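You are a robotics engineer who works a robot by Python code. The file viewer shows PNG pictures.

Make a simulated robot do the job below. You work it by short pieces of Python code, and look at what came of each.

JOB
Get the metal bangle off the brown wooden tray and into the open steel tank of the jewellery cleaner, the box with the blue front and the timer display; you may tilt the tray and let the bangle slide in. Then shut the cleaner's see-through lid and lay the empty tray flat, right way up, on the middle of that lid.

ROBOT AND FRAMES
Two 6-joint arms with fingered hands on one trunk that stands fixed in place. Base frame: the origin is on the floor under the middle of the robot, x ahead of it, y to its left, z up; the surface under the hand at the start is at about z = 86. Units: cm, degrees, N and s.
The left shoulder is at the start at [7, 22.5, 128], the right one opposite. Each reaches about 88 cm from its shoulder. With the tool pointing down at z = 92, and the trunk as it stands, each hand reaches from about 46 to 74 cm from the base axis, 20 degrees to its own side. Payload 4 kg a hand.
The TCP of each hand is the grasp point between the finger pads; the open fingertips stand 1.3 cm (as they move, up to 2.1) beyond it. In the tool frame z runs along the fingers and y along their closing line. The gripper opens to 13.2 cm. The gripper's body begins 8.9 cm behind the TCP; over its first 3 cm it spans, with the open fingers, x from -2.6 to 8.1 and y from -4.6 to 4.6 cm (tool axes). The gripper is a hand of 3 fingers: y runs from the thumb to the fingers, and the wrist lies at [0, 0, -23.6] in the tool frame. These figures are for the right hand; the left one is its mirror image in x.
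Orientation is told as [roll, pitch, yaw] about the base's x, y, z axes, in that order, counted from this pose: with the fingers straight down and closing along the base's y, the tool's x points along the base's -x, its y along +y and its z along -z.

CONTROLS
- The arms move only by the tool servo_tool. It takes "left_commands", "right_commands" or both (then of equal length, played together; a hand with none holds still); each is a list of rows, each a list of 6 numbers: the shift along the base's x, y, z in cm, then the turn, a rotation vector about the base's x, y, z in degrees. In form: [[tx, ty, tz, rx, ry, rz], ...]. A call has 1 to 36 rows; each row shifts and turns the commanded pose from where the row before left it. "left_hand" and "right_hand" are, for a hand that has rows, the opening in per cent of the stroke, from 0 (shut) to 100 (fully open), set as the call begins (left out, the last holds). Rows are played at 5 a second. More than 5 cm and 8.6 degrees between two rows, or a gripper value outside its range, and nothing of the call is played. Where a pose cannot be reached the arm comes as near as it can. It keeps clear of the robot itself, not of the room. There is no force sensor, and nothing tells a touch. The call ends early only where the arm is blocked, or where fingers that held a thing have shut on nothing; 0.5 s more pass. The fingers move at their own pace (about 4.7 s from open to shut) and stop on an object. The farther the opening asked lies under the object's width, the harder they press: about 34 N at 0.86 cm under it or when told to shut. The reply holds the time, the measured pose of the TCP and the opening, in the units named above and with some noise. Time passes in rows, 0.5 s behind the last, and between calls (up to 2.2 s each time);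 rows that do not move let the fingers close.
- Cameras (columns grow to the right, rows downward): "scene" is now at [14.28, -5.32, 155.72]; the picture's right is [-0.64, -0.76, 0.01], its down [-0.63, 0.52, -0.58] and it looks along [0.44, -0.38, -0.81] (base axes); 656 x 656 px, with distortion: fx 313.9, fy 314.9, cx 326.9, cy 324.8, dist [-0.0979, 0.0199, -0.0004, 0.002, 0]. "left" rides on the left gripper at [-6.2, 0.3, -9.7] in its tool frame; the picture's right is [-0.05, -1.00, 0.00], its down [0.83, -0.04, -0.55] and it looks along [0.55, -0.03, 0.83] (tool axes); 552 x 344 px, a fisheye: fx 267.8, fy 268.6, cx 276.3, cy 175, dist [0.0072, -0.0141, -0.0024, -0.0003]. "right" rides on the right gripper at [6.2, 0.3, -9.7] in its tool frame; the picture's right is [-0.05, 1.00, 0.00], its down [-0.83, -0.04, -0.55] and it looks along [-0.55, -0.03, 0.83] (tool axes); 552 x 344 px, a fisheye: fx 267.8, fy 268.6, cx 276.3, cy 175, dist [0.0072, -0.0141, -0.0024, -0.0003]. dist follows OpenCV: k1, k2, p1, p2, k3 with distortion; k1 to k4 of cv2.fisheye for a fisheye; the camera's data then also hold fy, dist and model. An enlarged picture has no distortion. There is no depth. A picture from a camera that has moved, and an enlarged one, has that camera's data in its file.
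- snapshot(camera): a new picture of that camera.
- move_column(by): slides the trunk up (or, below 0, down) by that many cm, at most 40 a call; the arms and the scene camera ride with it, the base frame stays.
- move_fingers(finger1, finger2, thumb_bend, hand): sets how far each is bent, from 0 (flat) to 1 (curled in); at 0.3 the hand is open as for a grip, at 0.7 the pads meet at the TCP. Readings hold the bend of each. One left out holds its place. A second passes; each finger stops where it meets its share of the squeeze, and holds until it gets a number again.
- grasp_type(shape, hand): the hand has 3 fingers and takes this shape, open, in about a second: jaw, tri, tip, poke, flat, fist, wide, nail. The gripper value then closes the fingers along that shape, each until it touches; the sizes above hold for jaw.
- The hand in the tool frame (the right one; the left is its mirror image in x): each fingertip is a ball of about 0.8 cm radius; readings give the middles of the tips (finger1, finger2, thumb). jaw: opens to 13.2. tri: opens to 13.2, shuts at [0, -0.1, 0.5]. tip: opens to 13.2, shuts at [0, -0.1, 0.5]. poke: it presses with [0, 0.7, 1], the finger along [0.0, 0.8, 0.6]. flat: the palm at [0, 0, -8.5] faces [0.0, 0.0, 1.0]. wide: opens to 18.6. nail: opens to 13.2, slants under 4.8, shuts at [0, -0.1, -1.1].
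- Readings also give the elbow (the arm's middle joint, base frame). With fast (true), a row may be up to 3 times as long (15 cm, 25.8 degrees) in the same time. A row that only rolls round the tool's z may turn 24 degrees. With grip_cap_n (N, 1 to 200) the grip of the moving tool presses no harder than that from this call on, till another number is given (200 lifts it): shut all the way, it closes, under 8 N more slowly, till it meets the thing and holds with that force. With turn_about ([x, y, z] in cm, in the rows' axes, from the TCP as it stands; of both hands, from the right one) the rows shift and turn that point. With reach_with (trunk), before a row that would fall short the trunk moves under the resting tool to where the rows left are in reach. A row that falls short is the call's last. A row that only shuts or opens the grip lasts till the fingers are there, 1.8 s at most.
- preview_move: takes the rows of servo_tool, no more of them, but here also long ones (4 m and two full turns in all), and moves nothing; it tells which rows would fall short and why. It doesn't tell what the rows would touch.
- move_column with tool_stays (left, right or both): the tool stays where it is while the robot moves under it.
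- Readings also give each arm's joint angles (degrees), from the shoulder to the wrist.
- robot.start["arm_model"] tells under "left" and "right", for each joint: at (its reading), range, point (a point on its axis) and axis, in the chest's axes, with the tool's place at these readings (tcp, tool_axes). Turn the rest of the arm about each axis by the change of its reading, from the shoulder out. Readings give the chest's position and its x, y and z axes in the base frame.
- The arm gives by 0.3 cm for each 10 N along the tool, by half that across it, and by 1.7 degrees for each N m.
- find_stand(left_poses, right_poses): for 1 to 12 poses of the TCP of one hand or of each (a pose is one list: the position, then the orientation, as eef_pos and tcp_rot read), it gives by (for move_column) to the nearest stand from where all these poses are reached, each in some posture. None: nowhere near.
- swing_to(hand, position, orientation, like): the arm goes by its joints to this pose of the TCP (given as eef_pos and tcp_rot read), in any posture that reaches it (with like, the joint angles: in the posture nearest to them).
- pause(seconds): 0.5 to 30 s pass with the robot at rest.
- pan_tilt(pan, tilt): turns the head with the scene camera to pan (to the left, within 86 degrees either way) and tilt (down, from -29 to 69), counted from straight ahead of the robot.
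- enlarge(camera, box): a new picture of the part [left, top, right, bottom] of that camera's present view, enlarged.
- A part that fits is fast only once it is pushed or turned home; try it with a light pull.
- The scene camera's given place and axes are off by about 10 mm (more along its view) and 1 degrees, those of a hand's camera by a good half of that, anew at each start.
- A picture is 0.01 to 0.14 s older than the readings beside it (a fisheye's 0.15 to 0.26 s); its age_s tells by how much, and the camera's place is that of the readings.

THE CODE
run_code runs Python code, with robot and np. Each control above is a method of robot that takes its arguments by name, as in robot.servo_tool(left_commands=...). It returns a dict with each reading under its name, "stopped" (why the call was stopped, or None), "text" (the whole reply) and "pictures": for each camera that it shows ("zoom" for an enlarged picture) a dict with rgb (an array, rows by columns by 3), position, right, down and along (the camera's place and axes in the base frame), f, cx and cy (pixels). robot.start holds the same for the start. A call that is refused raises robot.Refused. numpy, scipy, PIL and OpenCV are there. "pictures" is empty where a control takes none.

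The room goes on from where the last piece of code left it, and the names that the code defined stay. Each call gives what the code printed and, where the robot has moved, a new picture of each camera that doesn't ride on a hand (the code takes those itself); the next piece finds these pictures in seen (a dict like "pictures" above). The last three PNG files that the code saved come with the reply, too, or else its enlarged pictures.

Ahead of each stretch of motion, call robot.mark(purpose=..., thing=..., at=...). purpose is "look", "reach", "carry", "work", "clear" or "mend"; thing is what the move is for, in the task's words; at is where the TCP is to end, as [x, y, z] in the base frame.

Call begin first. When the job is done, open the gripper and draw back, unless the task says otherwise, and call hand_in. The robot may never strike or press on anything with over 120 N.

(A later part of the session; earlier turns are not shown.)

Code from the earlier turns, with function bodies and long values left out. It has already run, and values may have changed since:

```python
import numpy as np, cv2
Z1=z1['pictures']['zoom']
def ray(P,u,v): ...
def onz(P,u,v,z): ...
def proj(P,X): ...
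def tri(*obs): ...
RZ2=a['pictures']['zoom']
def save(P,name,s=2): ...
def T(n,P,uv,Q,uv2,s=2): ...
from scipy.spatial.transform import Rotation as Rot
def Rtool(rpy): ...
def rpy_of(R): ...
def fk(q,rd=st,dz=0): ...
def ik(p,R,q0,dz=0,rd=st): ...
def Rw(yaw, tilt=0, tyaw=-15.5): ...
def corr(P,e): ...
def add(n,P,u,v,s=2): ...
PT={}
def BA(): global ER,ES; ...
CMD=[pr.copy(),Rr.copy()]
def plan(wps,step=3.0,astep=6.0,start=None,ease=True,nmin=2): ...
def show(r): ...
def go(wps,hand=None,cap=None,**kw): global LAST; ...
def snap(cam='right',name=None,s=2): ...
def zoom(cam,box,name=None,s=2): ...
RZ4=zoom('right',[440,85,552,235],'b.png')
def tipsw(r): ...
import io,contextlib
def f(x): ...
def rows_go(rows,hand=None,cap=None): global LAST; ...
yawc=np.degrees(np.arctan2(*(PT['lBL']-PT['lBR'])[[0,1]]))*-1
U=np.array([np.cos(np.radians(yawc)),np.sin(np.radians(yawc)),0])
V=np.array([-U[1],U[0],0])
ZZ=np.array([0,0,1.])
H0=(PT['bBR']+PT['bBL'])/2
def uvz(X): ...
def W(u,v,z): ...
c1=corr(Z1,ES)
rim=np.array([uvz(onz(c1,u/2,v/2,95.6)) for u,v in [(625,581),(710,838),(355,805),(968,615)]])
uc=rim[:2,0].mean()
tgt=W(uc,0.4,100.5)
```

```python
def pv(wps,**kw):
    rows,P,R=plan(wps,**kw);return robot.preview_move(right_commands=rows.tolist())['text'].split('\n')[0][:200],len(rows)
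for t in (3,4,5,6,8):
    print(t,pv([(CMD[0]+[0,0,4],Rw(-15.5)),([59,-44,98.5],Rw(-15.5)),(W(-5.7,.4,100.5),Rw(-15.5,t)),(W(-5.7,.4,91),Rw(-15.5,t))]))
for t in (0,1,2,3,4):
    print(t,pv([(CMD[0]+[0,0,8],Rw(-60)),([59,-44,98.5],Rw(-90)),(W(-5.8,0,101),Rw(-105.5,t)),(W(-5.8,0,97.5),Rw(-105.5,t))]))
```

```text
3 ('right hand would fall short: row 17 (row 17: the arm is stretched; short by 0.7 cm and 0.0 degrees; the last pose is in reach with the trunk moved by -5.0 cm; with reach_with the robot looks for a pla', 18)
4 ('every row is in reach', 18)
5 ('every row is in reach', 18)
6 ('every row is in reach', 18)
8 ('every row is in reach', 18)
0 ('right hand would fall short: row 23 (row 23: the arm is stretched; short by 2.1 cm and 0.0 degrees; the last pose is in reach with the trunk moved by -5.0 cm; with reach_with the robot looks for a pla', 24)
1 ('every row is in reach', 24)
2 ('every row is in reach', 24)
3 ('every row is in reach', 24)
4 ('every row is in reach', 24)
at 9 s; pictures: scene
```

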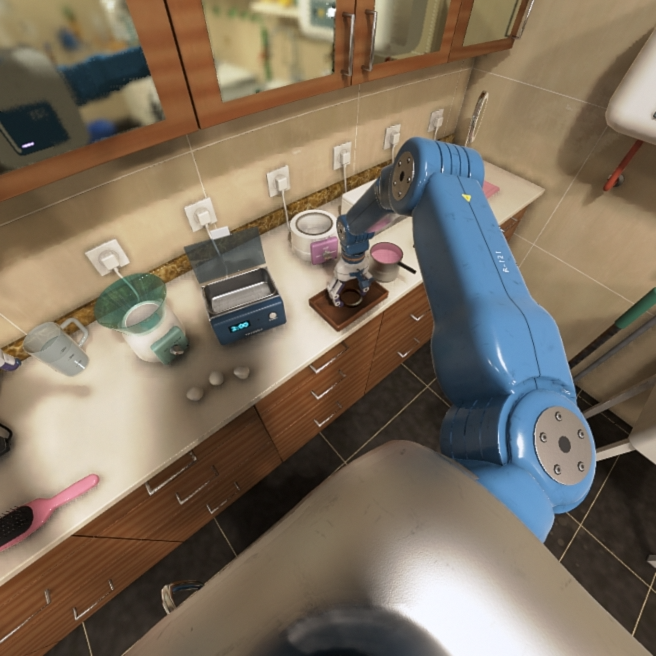

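```python
tgt=W(-5.6,0.4,100.5)
robot.mark(purpose='carry',thing='metal bangle',at=tgt.tolist())
go([(CMD[0]+[0,0,4],Rw(-15.5)),([59,-44,98.5],Rw(-15.5,2)),([65,-34,101],Rw(-15.5,4.5)),(tgt,Rw(-15.5,7))],step=2.2)
R4=snap('right','a.png');Z4=zoom('scene',[170,215,310,355],'b.png',1.5);RD4=LAST
```

```text
20 rows; cmd [ 71.98 -22.84 100.5 ] [  0.   -7.  -15.5]
stopped None
time 14.5
right_eef_pos [71.79, -22.78, 100.57]
right_tcp_rot [-0.3, -6.8, -15.2]
right_finger_gap 6.03
right_fingertips [[1.22, 3.31, 0.5], [-1.15, 3.17, 0.51], [0.03, -4.49, 0.41]]
right_joint angles [114.2, -0.6, 0.0, 53.9, -2.4, -52.6, -72.9]
chest position [2.51, 0.02, 127.89]
at 15 s; pictures: scene, a.png, b.png
```

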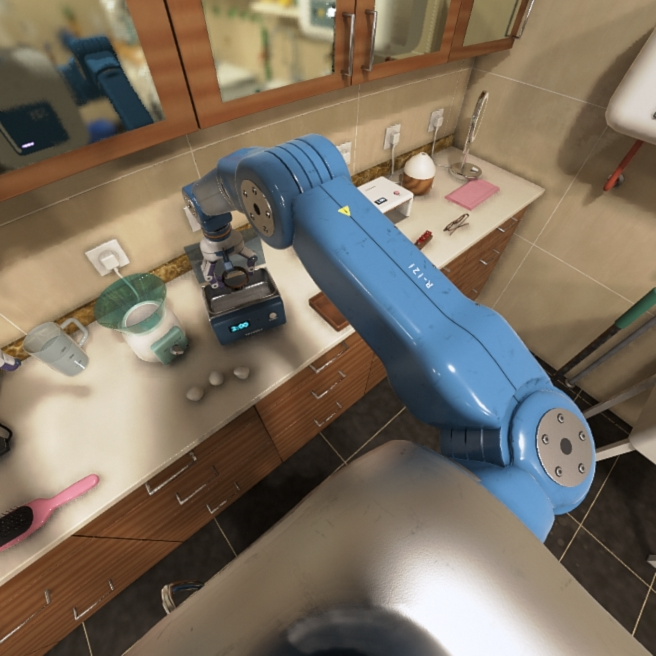

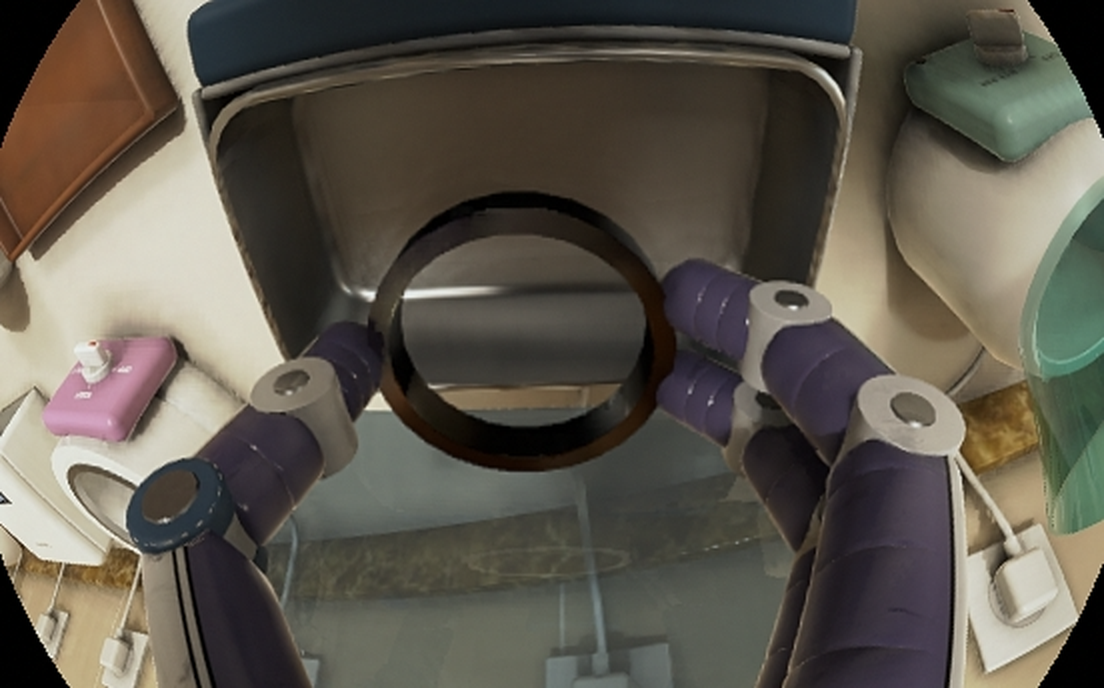

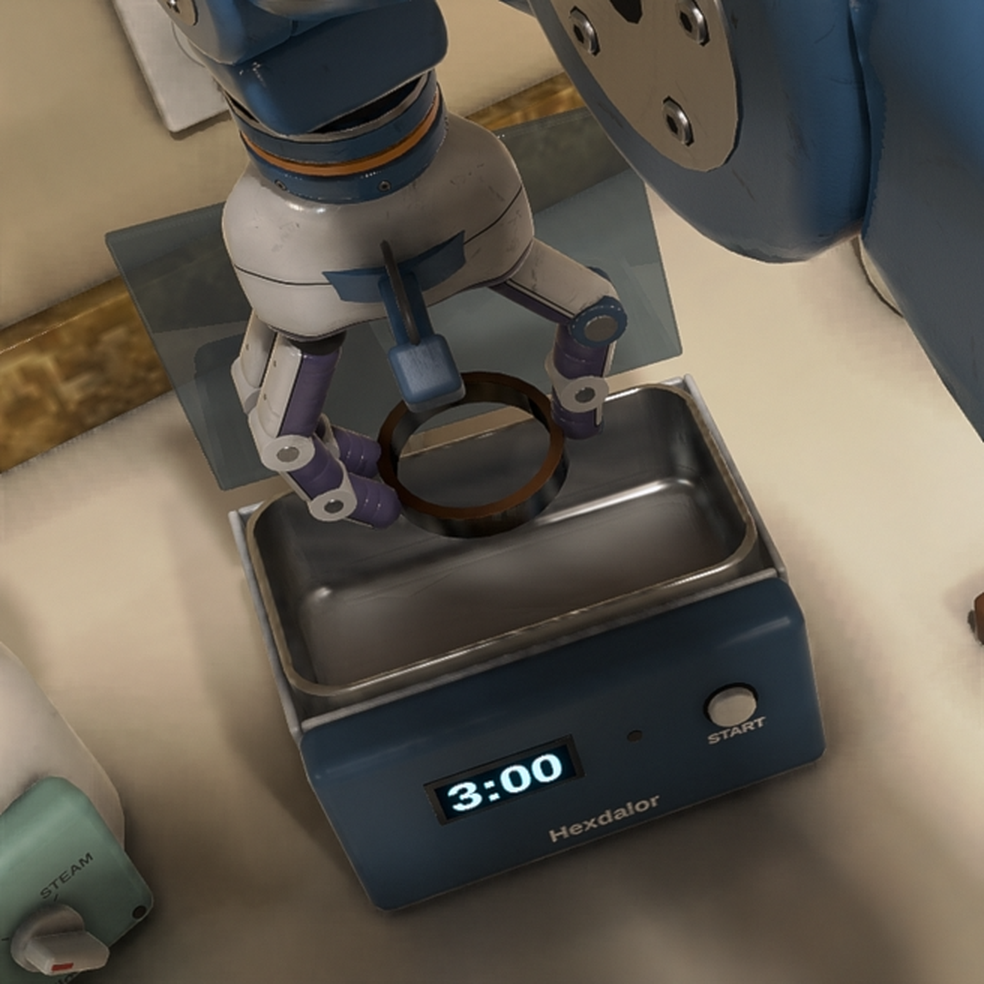

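```python
add('bFR',R4,197,93);add('bFL',R4,856,49)
with contextlib.redirect_stdout(io.StringIO()): BA()
print(ES,ER)
for n in ('bBR','bBL','bFR','bFL','lBR','lBL','lTR','tabTR','tabTL','tabBR','button'): print(n,uvz(PT[n]))
c1=corr(Z1,ES)
for P,uv in [(c1,(660/2,716/2)),(corr(RZ2,ER),(400/2,436/2)),(corr(RZ4,ER),(560/2,874/2)),(corr(R4,ER),(530/2,290/2))]:
    o,d=ray(P,*uv);print([uvz(o+d*((uu-(o-H0)@U)/(d@U))) for uu in (-.4,-.8,-1.2,-1.6)])
print(uvz(LAST['right_eef_pos']),uvz(tipsw(LAST)))
RZ5=zoom('right',[90,0,440,230],'a.png')
Z=zoom('scene',[195,255,295,355],'b.png',1.5)
```

```text
[-0.28 -0.37 -0.25  0.5  -0.52  0.36] [ 0.42 -0.32  0.01  0.47 -0.47 -0.14]
bBR [-0.18 -9.3  95.44]
bBL [-0.24  9.07 95.44]
bFR [-11.79  -9.34  95.44]
bFL [-11.85   8.98  95.43]
lBR [-0.12 -9.35 96.65]
lBL [-0.18  9.13 96.65]
lTR [  0.95  -9.41 108.24]
tabTR [  1.09  -2.3  110.44]
tabTL [  1.     1.98 110.45]
tabBR [  0.88  -2.25 108.05]
button [-14.76  -5.97  92.13]
[array([-0.4 , -0.  , 90.11]), array([-0.8 ,  0.01, 90.51]), array([-1.2 ,  0.02, 90.92]), array([-1.6 ,  0.03, 91.32])]
[array([-0.4 ,  2.06, 89.62]), array([-0.8 ,  1.73, 90.18]), array([-1.2 ,  1.4 , 90.74]), array([-1.6 ,  1.07, 91.3 ])]
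[array([-0.4 ,  3.76, 90.21]), array([-0.8 ,  3.13, 90.57]), array([-1.2 ,  2.51, 90.93]), array([-1.6 ,  1.88, 91.29])]
[array([-0.4 , -0.71, 89.75]), array([-0.8 , -0.66, 90.35]), array([-1.2 , -0.61, 90.95]), array([-1.6 , -0.55, 91.55])]
[ -5.8    0.41 100.57] [[ -6.98   3.7   99.91]
 [ -4.62   3.58 100.18]
 [ -5.75  -4.09 100.18]]
at 15 s; pictures: a.png, b.png
```

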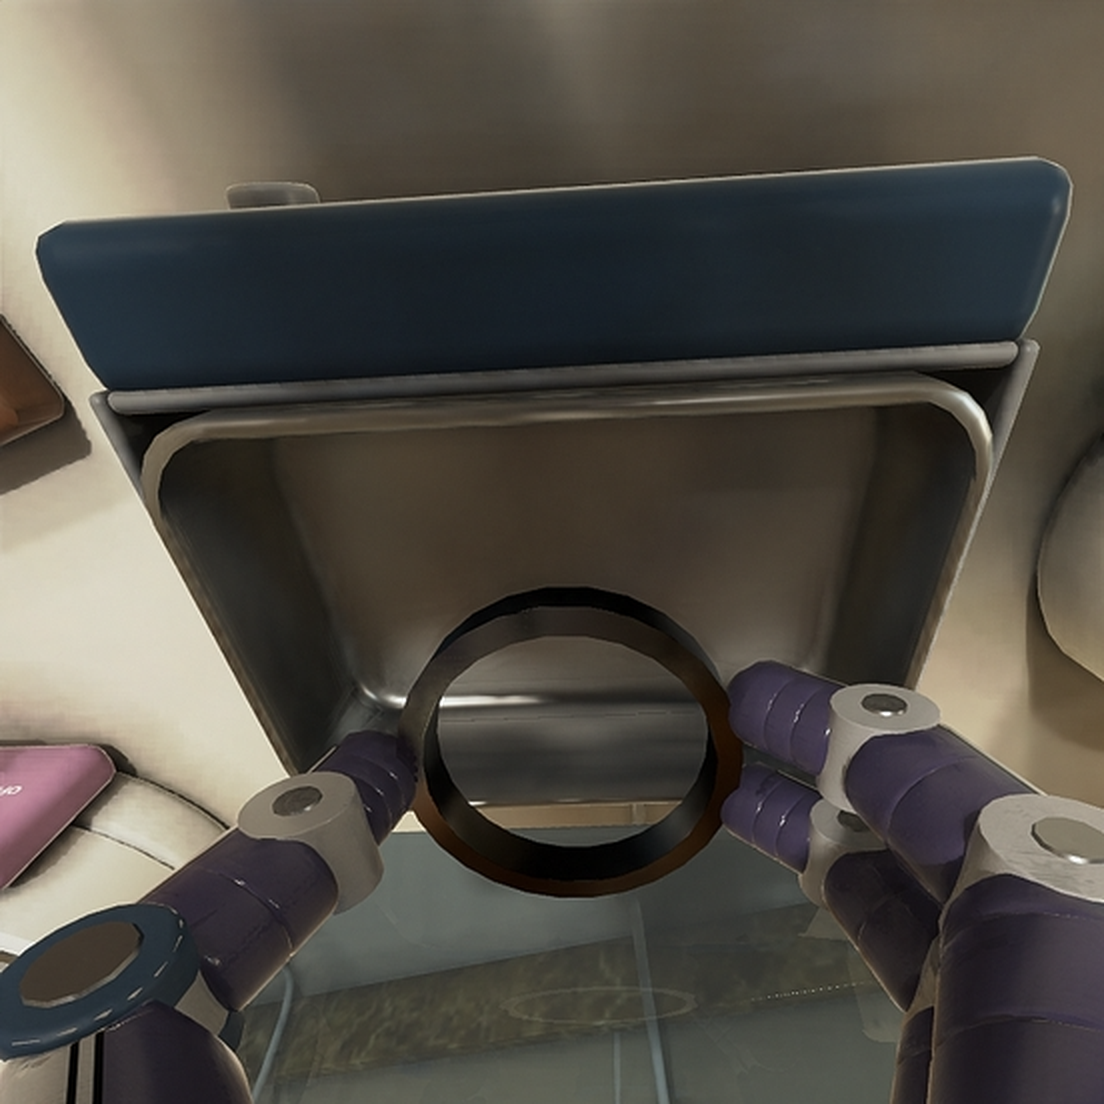

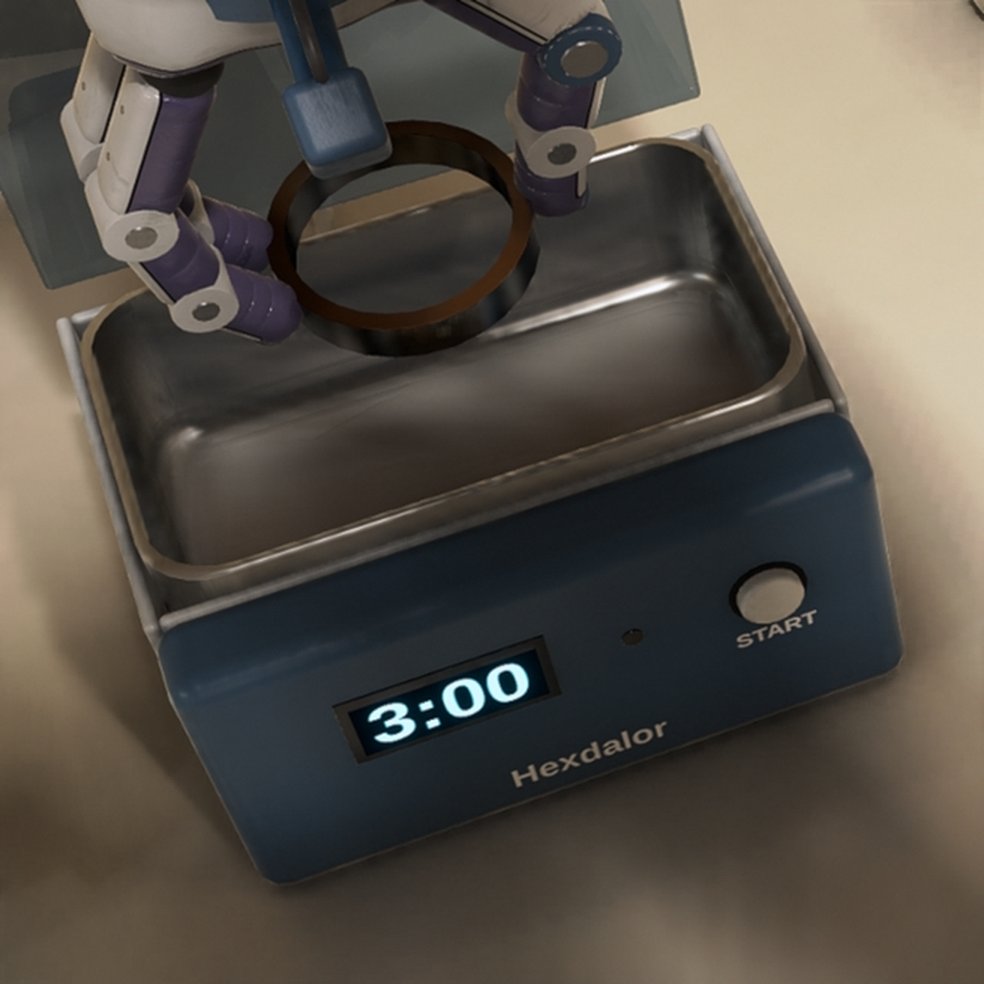

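```python
tgt=W(-5.5,0.3,92.25)
robot.mark(purpose='carry',thing='metal bangle',at=tgt.tolist())
go([(tgt,Rw(-15.5,6.5))],step=1.6)
R5=snap('right','a.png')
robot.mark(purpose='clear',thing='metal bangle',at=tgt.tolist())
rows_go([[0]*6],hand=64)
R6=snap('right','b.png');Z=zoom('scene',[170,215,310,355],'c.png',1.5)
```

```text
8 rows; cmd [ 72.05 -22.96  92.25] [ -0.   -6.5 -15.5]
stopped None
time 16.8
right_eef_pos [71.92, -22.87, 92.28]
right_tcp_rot [-0.3, -6.2, -15.2]
right_finger_gap 6.03
right_fingertips [[1.22, 3.31, 0.5], [-1.15, 3.17, 0.51], [0.03, -4.49, 0.41]]
right_joint angles [102.9, -0.3, 0.0, 46.7, -2.4, -49.1, -73.1]
chest position [2.5, 0.03, 127.89]
cmd [ 72.05 -22.96  92.25] [ -0.   -6.5 -15.5]
stopped None
time 18.5
right_eef_pos [71.73, -22.96, 91.96]
right_tcp_rot [-0.3, -6.2, -15.2]
right_finger_gap 8.53
right_fingertips [[1.13, 5.14, 0.47], [-1.26, 4.92, 0.53], [0.0, -5.06, 0.37]]
right_joint angles [103.1, -0.3, 0.0, 47.4, -2.3, -48.7, -73.1]
chest position [2.51, 0.03, 127.89]
at 19 s; pictures: scene, a.png, b.png, c.png
```

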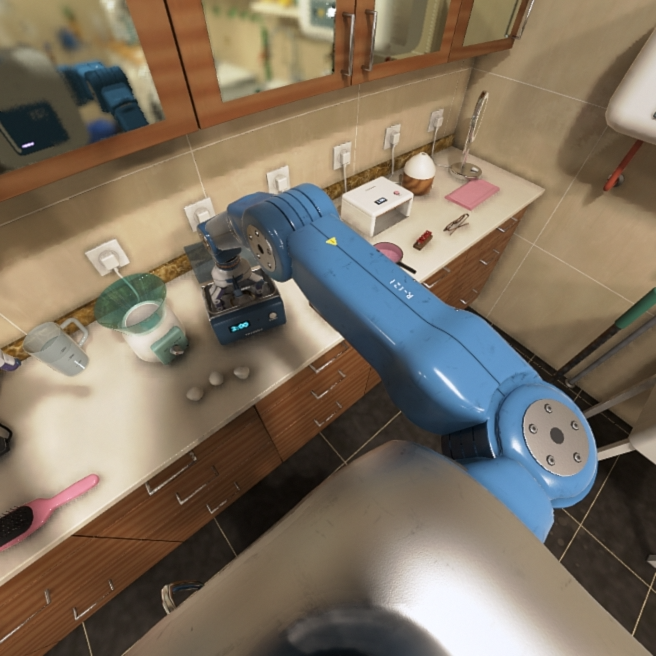

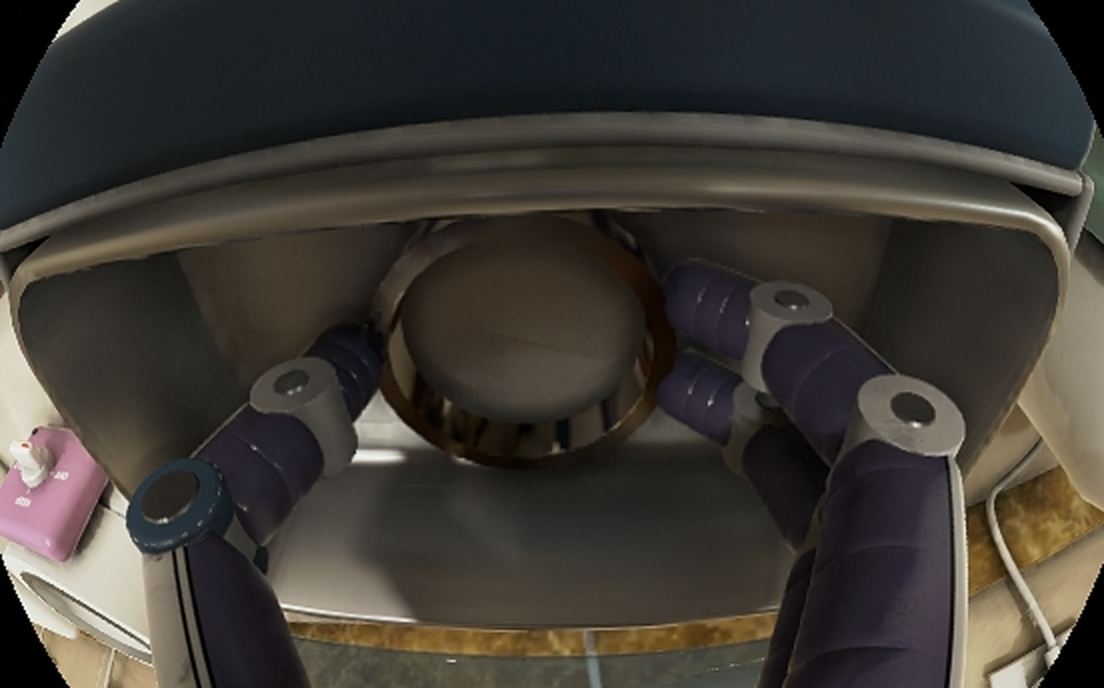

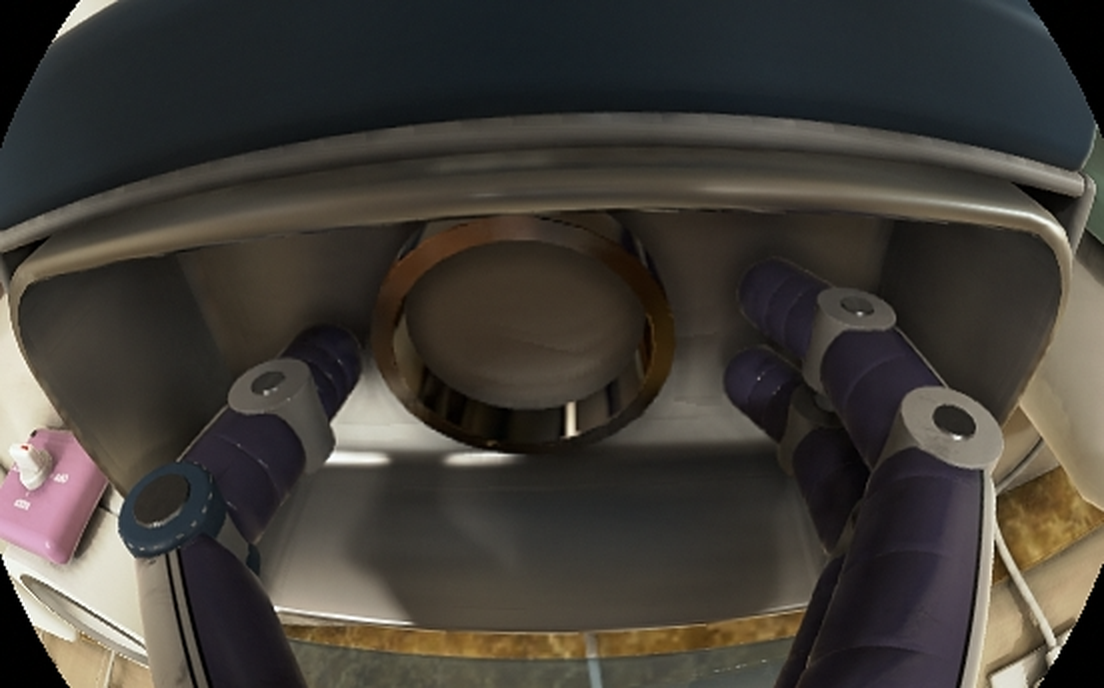

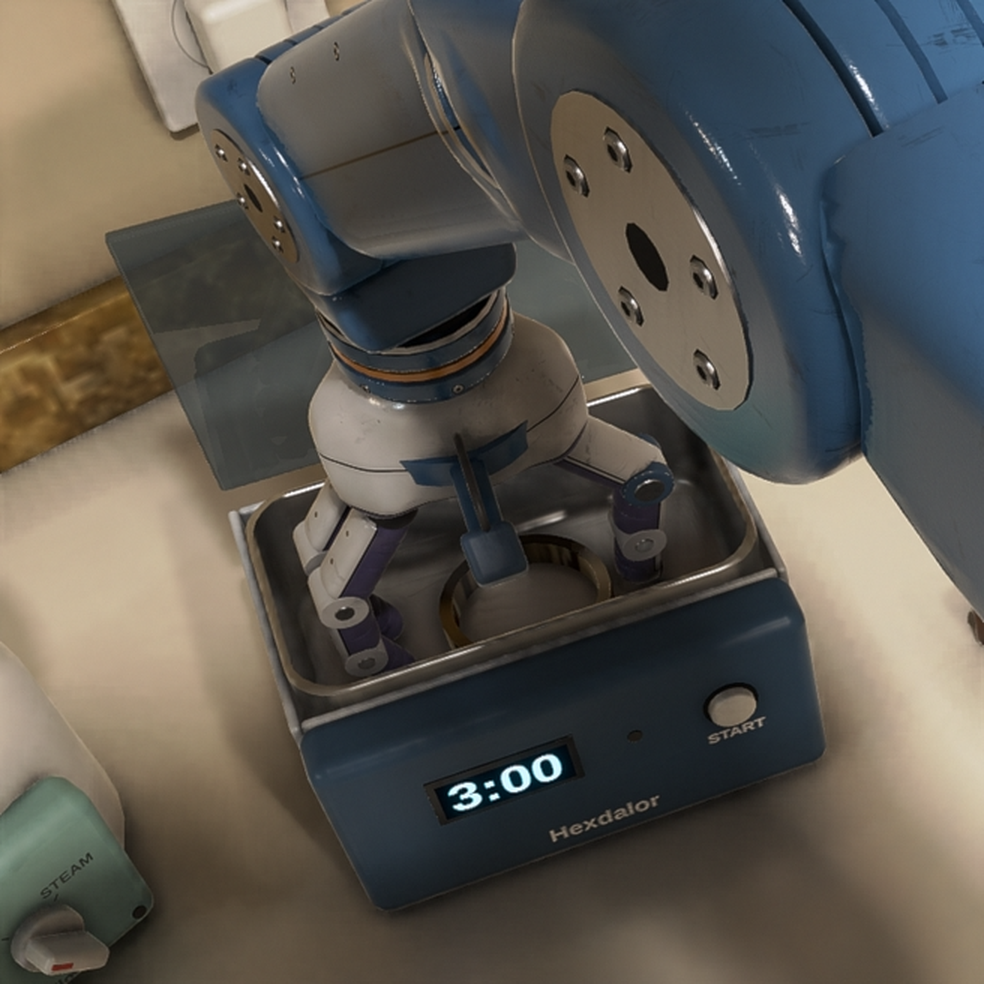

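```python
print('front edge',uvz(onz(corr(RZ5,ER),275,95,94.6)))
a_=0.0368;RDc={'chest axes':[[np.cos(a_),0,-np.sin(a_)],[0,1,0],[np.sin(a_),0,np.cos(a_)]],'chest position':[4.8,0.03,127.75]}
P_,R_,_=fk(LAST['right_joint angles'],RDc);print(P_,rpy_of(R_))
HU,HZ=-0.2,96.55;YL=yawc-90
def lidpt(th,r,n=0):
    t=np.radians(th);return np.array([HU-r*np.cos(t)+n*np.sin(t),HZ+r*np.sin(t)+n*np.cos(t)])
def pose_mid(m,phi,v=-0.15):
    R=Rw(YL,phi,yawc);return (W(m[0]+0.15,v,m[1])-R@[0,0,.45],R)
w1=[(W(-5.8,0.2,96),Rw(-15.5,7)),(W(-6.6,0,100),Rw(-22,9))]
w2=[(W(-7,0,105),Rw(-58,14)),(W(-5.6,0,110.5),Rw(-90,20)),(W(-2.8,-.1,112.5),Rw(YL+4,24,yawc)),pose_mid([0.9,112.0],25)]
arc=[pose_mid(lidpt(95,12.0),25)]+[pose_mid(lidpt(t,r),25) for t,r in [(85,12.1),(70,12.3),(55,12.1),(40,11.7),(25,11.4),(10,11.3)]]+[pose_mid([-13.6,96.5],25)]
q=LAST['right_joint angles']
for p_,R in w1+w2+arc:
    q,e=ik(p_,R,q,0,RDc);print(uvz(p_),q.round(0),round(e,2),'wrist',p_-23.6*R[:,2])
print(pv(w1+w2,astep=8),pv(w1[1:]+w2[-1:]+arc,step=4,astep=8.4))
rows,P,R=plan(w1+w2)
sph=[([1.2,5.5,-4.3],1.1),([-1.2,5.5,-4.3],1.1),([-1.2,4.5,-1.5],1.),([1.2,4.5,-1.5],1.),([-1.2,2.4,.5],.8),([1.2,2.4,.5],.8),([-1.5,3,-10],1.8)]
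seg=np.array([lidpt(95.3,r) for r in np.linspace(0,13.9,50)])
for p_,r_ in zip(P,R): print(uvz(p_),round(rpy_of(r_.as_matrix())[2]),np.array([np.linalg.norm(seg-uvz(p_+r_.apply(c))[[0,2]],axis=1).min()-rad for c,rad in sph]))
```

```text
front edge [-14.43  -0.01  94.6 ]
[ 71.64 -22.91  92.14] [ -0.13  -6.26 -15.17]
[-5.8  0.2 96. ] [109.  -0.   0.  52.  -2. -49. -73.] 0.0 wrist [ 68.96 -22.21 119.42]
[ -6.6   0.  100. ] [117.  -1.   0.  61.  -3. -46. -66.] 0.0 wrist [ 67.35 -21.97 123.31]
[ -7.   0. 105.] [126.  -1.   0.  71.  -5. -41. -27.] 0.0 wrist [ 65.02 -21.32 127.9 ]
[ -5.6   0.  110.5] [133.  -2.   0.  73.  -7. -39.   6.] 0.0 wrist [ 64.1  -21.07 132.68]
[ -2.8  -0.1 112.5] [131.  -1.   0.  68.  -9. -39.  19.] 0.0 wrist [ 65.3  -21.49 134.06]
[  0.86  -0.15 112.41] [125.  -0.   0.  56.  -9. -44.  21.] 0.0 wrist [ 68.45 -22.42 133.8 ]
[  0.81  -0.15 108.91] [122.  -0.   0.  57. -10. -40.  22.] 0.0 wrist [ 68.4  -22.41 130.3 ]
[ -1.29  -0.15 109.01] [126.  -1.   0.  66. -11. -36.  24.] 0.0 wrist [ 66.37 -21.84 130.4 ]
[ -4.45  -0.15 108.52] [131.  -2.   0.  76. -12. -30.  26.] 0.0 wrist [ 63.34 -20.99 129.9 ]
[ -7.18  -0.15 106.87] [134.  -3.   0.  85. -13. -25.  29.] 0.0 wrist [ 60.71 -20.25 128.26]
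[ -9.2   -0.15 104.48] [134.  -4.   0.  90. -16. -19.  33.] 0.0 wrist [ 58.76 -19.71 125.87]
[-10.57  -0.15 101.78] [132.  -5.   0.  93. -20. -15.  38.] 0.0 wrist [ 57.44 -19.34 123.16]
[-11.37  -0.15  98.92] [129.  -6.   0.  94. -27. -11.  46.] 0.0 wrist [ 56.67 -19.13 120.31]
[-13.64  -0.15  96.91] [128.  -7.   0.  99. -43.  -7.  64.] 0.0 wrist [ 54.49 -18.51 118.3 ]
('every row is in reach', 16) ('every row is in reach', 21)
[-5.5   0.3  92.25] -16 [5.89 3.51 4.05 6.29 5.38 7.31 3.66]
[-5.54  0.28 93.26] -16 [5.99 3.65 3.64 5.99 4.69 6.78 3.82]
[-5.72  0.22 95.27] -16 [6.37 4.03 3.53 5.9  3.78 6.13 4.23]
[-6.26  0.08 98.36] -19 [6.96 4.62 4.13 6.46 3.99 6.32 5.09]
[ -6.64  -0.01 100.43] -24 [7.15 4.85 4.38 6.68 4.37 6.67 5.64]
[ -6.76  -0.02 101.54] -30 [6.88 4.63 4.22 6.47 4.38 6.63 5.77]
[ -6.85  -0.02 102.36] -36 [6.57 4.4  4.04 6.21 4.36 6.53 5.97]
[ -6.91  -0.01 103.02] -41 [6.24 4.16 3.85 5.93 4.32 6.4  6.21]
[ -6.96  -0.01 103.61] -47 [5.89 3.93 3.66 5.62 4.28 6.24 6.47]
[ -6.99  -0.   104.24] -53 [5.54 3.71 3.49 5.32 4.24 6.07 6.79]
[ -7.     0.   105.01] -59 [5.21 3.54 3.35 5.02 4.22 5.9  7.23]
[ -6.95   0.   105.92] -65 [4.91 3.43 3.22 4.73 4.19 5.7  7.83]
[ -6.81   0.   106.89] -70 [4.67 3.54 3.05 4.37 4.09 5.42 8.47]
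[ -6.58   0.   107.88] -76 [4.66 3.89 2.83 3.97 3.94 5.07 9.14]
[ -6.27   0.   108.89] -82 [4.89 4.44 2.73 3.56 3.73 4.66 9.82]
[ -5.88   0.   109.88] -87 [ 5.34  5.14  2.93  3.41  3.46  4.19 10.51]
[ -5.37  -0.01 110.89] -93 [ 5.99  5.94  3.41  3.6   3.14  3.62 11.2 ]
[ -4.14  -0.05 112.07] -98 [ 6.83  6.88  4.07  4.06  2.67  2.84 11.79]
[ -2.33  -0.11 112.5 ] -103 [ 7.16  7.21  4.35  4.29  2.03  2.02 11.55]
[ -0.33  -0.14 112.46] -105 [ 7.36  7.38  4.72  4.68  2.02  1.98 10.94]
[  0.86  -0.15 112.41] -106 [ 7.65  7.65  5.18  5.18  2.57  2.57 10.67]
at 19 s; pictures: scene
```

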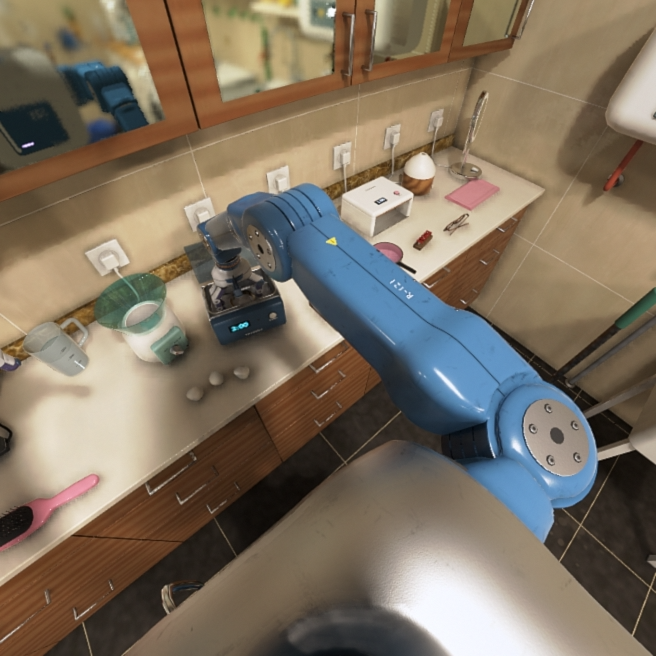

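```python
rows,P,R=plan(w1+w2,astep=7)
k=int(np.argmax(P[:,2]>97.5))
robot.mark(purpose='clear',thing='metal bangle',at=P[k].tolist())
rows_go(rows[:k])
robot.mark(purpose='reach',thing="cleaner's see-through lid",at=P[-1].tolist())
rows_go(rows[k:],hand=19)
R7=snap('right','a.png');Z7=zoom('scene',[170,175,290,295],'b.png',1.5);RD7=LAST
```

```text
cmd [ 71.27 -22.97  98.33] [  0.51  -8.03 -18.93]
stopped None
time 19.7
right_eef_pos [71.09, -22.83, 98.22]
right_tcp_rot [0.3, -8.0, -18.5]
right_finger_gap 8.53
right_fingertips [[1.13, 5.14, 0.47], [-1.26, 4.92, 0.53], [0.0, -5.06, 0.37]]
right_joint angles [113.9, -0.7, 0.0, 58.2, -2.9, -47.0, -69.1]
chest position [2.5, 0.04, 127.89]
cmd [ 78.05 -25.11 112.41] [  25.      0.   -105.64]
stopped None
time 23.3
right_eef_pos [77.84, -25.05, 112.25]
right_tcp_rot [24.4, -0.3, -105.3]
right_finger_gap 2.44
right_fingertips [[1.13, 2.06, 0.49], [-1.25, 1.94, 0.51], [-0.03, -2.25, 0.47]]
right_joint angles [124.8, 0.0, 0.0, 56.3, -9.4, -44.2, 20.7]
chest position [2.47, 0.05, 127.89]
at 23 s; pictures: scene, a.png, b.png
```

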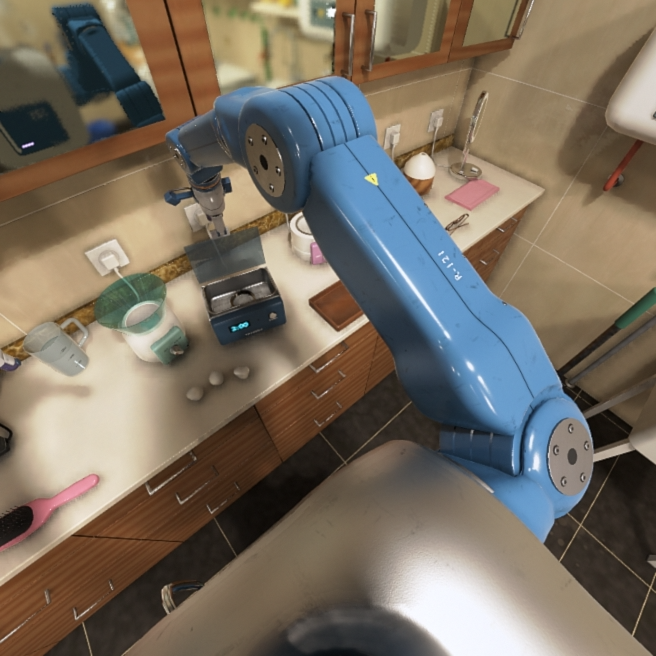

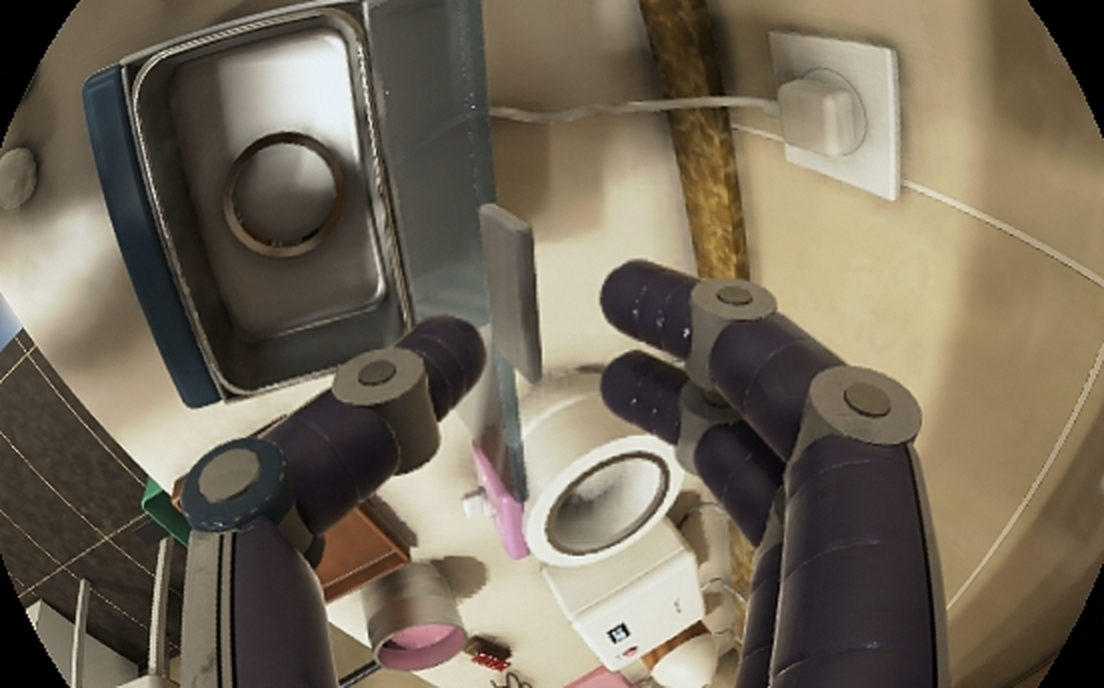

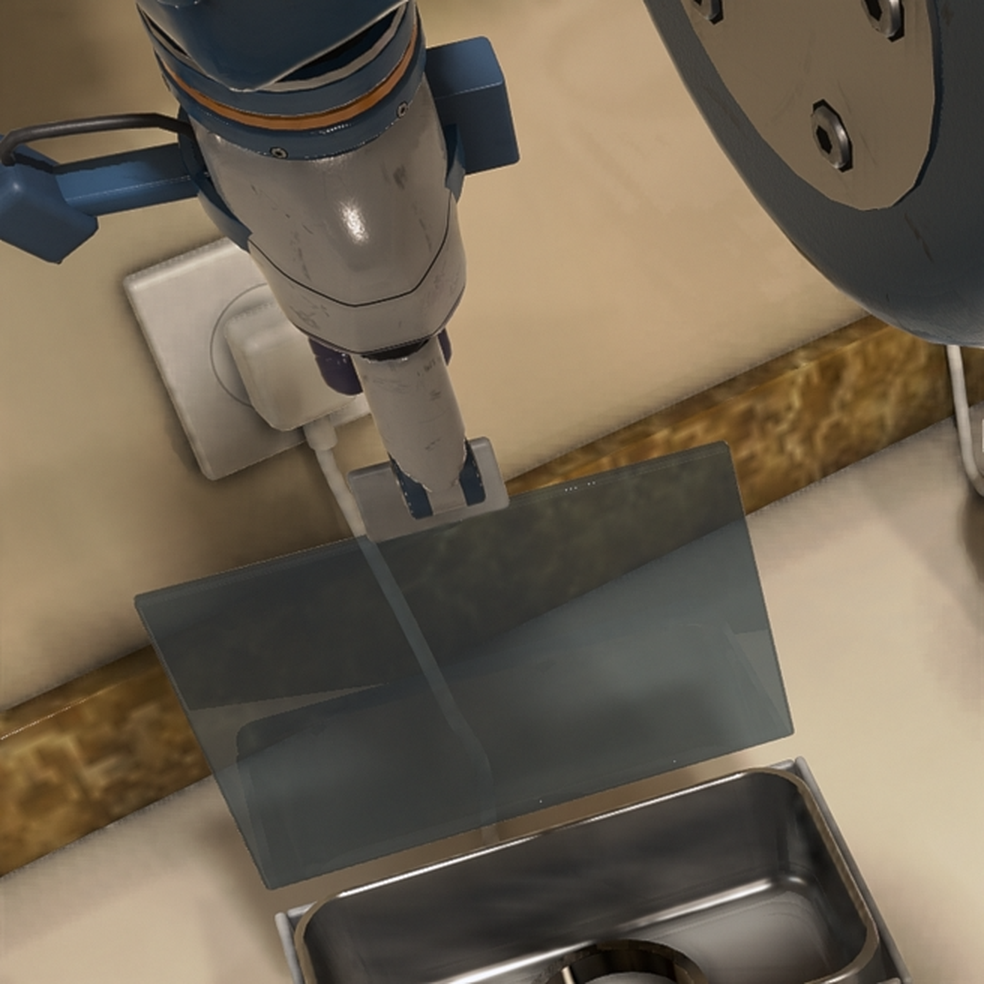

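```python
def onv(P,u,v,vv,s=2):
    o,d=ray(corr(P,ER if P['cam']=='r' else ES),(u+.5)/s-.5,(v+.5)/s-.5);return uvz(o+d*((vv-(o-H0)@V)/(d@V)))
print('tips',uvz(tipsw(LAST)))
print('tab top near', onv(R7,519,229,1.98),onv(R7,531,226,1.98),'far',onv(R7,530,381,-2.3),onv(R7,542,378,-2.3))
print('tab bottom near', onv(R7,481,206,1.98),onv(R7,494,203,1.98))
print('thumb',onv(R7,447,354,-.1),onv(R7,377,373,.9),onv(R7,228,474,1.0))
print('finger',onv(R7,640,298,1.05),onv(R7,734,295,2.1),onv(R7,867,399,2.2))
print('blue',onv(R7,120,65,8.9),onv(R7,86,80,8.7))
RZ7=zoom('right',[170,0,370,290],'a.png')
```

```text
tips [[  2.71   1.   112.65]
 [  2.62  -1.39 112.59]
 [ -1.22  -0.2  110.89]]
tab top near [  1.16   1.98 110.32] [  1.46   1.98 110.29] far [  1.13  -2.3  110.25] [  1.47  -2.3  110.28]
tab bottom near [  0.93   1.98 108.13] [  1.3    1.98 108.09]
thumb [ -1.09  -0.1  111.33] [ -2.66   0.9  112.87] [ -5.41   1.   114.61]
finger [  2.71   1.05 112.98] [  3.1    2.1  115.29] [  2.75   2.2  118.43]
blue [-11.32   8.9   96.83] [-12.38   8.7   98.59]
at 23 s; pictures: a.png
```

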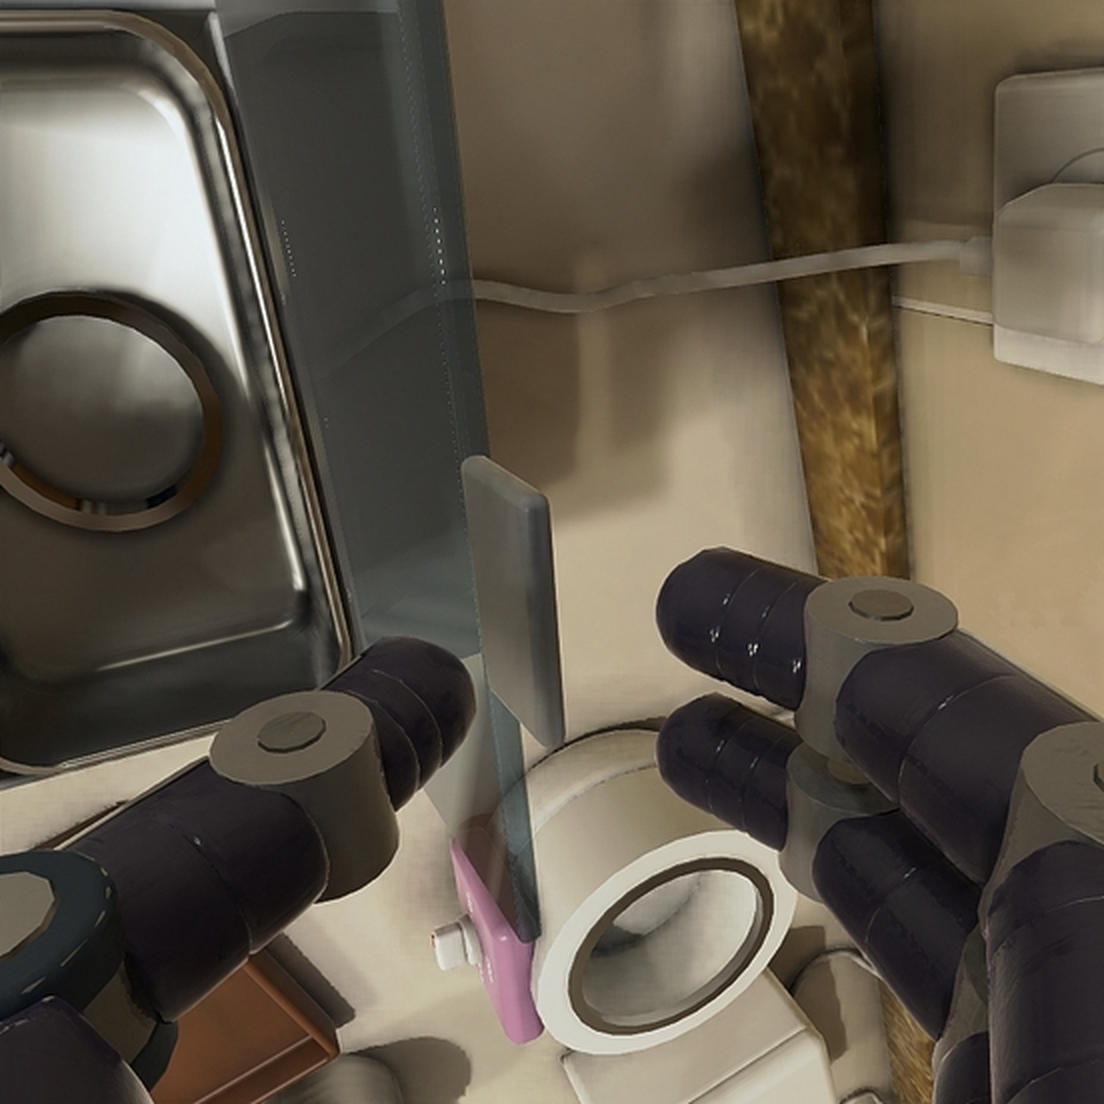

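```python
HU,HZ=0.0,96.5
def pose_mid(m,phi,v=-0.15):
    R=Rw(YL,phi,yawc);return (W(m[0]+0.25,v,m[1]+0.15)-R@[0,0,.45],R)
w=[pose_mid([1.2,110.2],25),pose_mid(lidpt(95.3,12.0),25)]
robot.mark(purpose='reach',thing="cleaner's see-through lid",at=w[-1][0].tolist())
go(w,step=1.3,ease=False)
w=[pose_mid(lidpt(t,r),ph) for t,r,ph in [(88,12.0,24.5),(80,12.15,24),(71,12.4,23),(62,12.55,22)]]
robot.mark(purpose='work',thing="cleaner's see-through lid",at=w[-1][0].tolist())
go(w,step=0.9)
R8=snap('right','a.png');Z=zoom('scene',[170,205,310,345],'b.png',1.5)
print('tips',uvz(tipsw(LAST)))
```

```text
3 rows; cmd [ 78.35 -25.19 109.01] [  25.      0.   -105.64]
stopped None
time 24.3
right_eef_pos [78.04, -25.05, 108.7]
right_tcp_rot [24.4, -0.3, -105.3]
right_finger_gap 2.44
right_fingertips [[1.13, 2.06, 0.49], [-1.25, 1.94, 0.51], [-0.03, -2.25, 0.47]]
right_joint angles [121.7, -0.1, 0.0, 56.8, -10.1, -40.5, 21.7]
chest position [2.5, 0.03, 127.89]
10 rows; cmd [ 71.63 -23.31 108.15] [  22.      0.   -105.64]
stopped None
time 26.8
right_eef_pos [71.49, -23.16, 108.07]
right_tcp_rot [21.7, 0.0, -105.4]
right_finger_gap 2.44
right_fingertips [[1.2, 2.06, 0.5], [-1.25, 1.94, 0.51], [-0.03, -2.25, 0.47]]
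right_joint angles [131.9, -2.1, 0.0, 77.5, -9.1, -32.9, 24.1]
chest position [2.51, 0.03, 127.89]
tips [[ -3.89   1.17 108.37]
 [ -3.99  -1.28 108.31]
 [ -7.9   -0.08 106.8 ]]
at 27 s; pictures: scene, a.png, b.png
```

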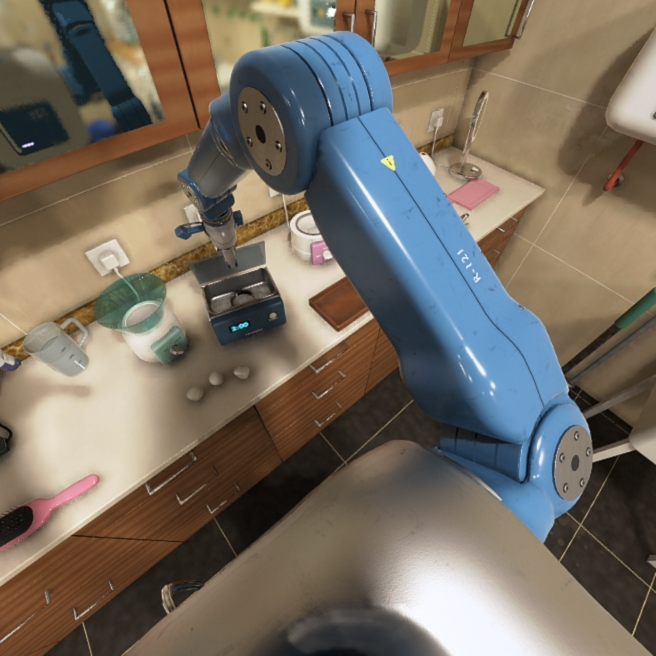

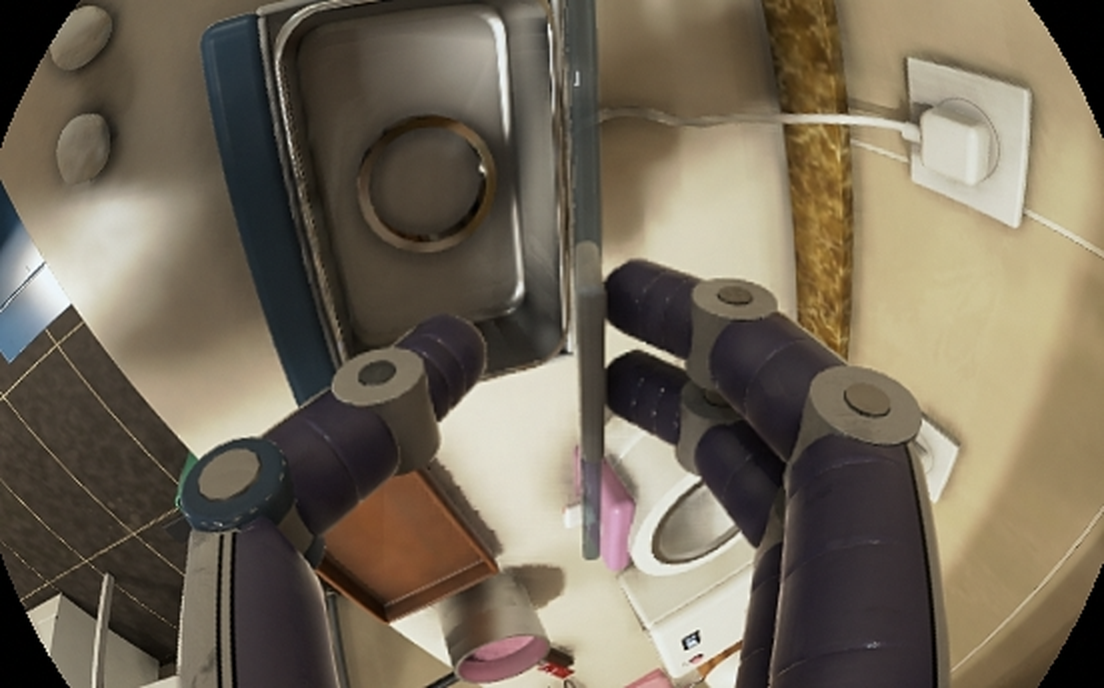

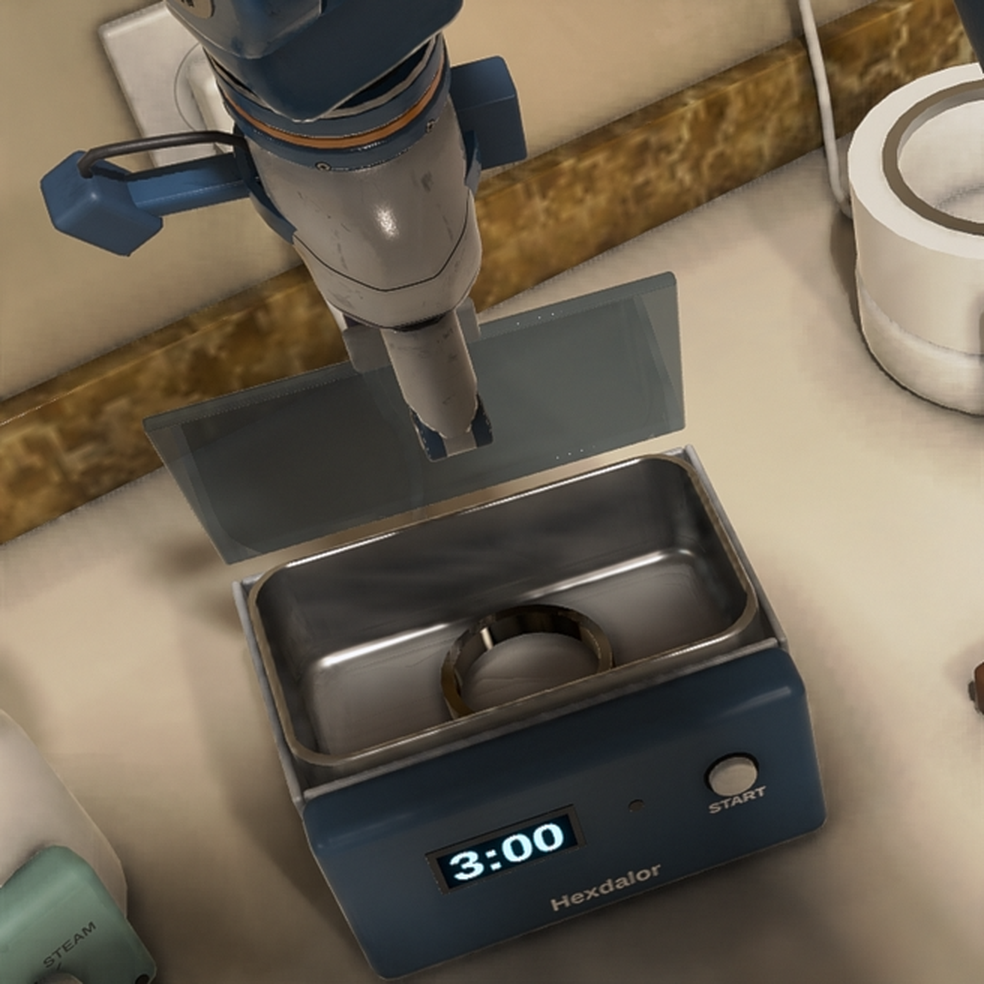

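```python
def pose_f(m,phi,a=2.0,v=-0.15):
    R=Rw(YL,phi,yawc);return (W(m[0]+0.2,v,m[1]+0.1)-R@[0,a,.5],R)
w=[pose_f(lidpt(t,r,1.0),ph) for t,r,ph in [(58,12.1,22),(48,11.5,21.5),(38,10.9,21),(30,10.5,20.5),(22,10.2,20)]]
for p_,R in w: print(uvz(p_+R@[0,2,.5]),uvz(p_+R@[0,-2.25,.47]),ik(p_,R,LAST['right_joint angles'],0,RDc)[0].round())
robot.mark(purpose='work',thing="cleaner's see-through lid",at=w[-1][0].tolist())
go(w,step=1.0)
R9=snap('right','a.png');Z=zoom('scene',[170,215,310,355],'b.png',1.5)
print('tips',uvz(tipsw(LAST)))
```

```text
[ -5.36  -0.15 107.39] [ -9.32  -0.15 105.83] [133.  -3.   0.  82. -10. -29.  26.]
[ -6.75  -0.15 105.82] [-10.72  -0.15 104.29] [133.  -3.   0.  85. -10. -27.  27.]
[ -7.77  -0.15 104.1 ] [-11.75  -0.15 102.6 ] [132.  -4.   0.  88. -10. -24.  28.]
[ -8.39  -0.15 102.72] [-12.38  -0.15 101.26] [131.  -4.   0.  89. -10. -23.  28.]
[ -8.88  -0.15 101.35] [-12.89  -0.15  99.92] [130.  -4.   0.  89. -10. -21.  29.]
11 rows; cmd [ 66.7  -21.93 101.13] [  20.      0.   -105.64]
stopped None
time 29.4
right_eef_pos [66.52, -21.87, 101.01]
right_tcp_rot [19.8, -0.3, -105.6]
right_finger_gap 2.44
right_fingertips [[1.2, 2.06, 0.5], [-1.25, 1.94, 0.51], [-0.03, -2.25, 0.47]]
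right_joint angles [130.3, -4.8, 0.0, 89.5, -10.6, -21.4, 28.9]
chest position [2.51, 0.03, 127.89]
tips [[ -9.01   1.06 101.23]
 [ -9.12  -1.39 101.19]
 [-13.08  -0.18  99.81]]
at 29 s; pictures: scene, a.png, b.png
```

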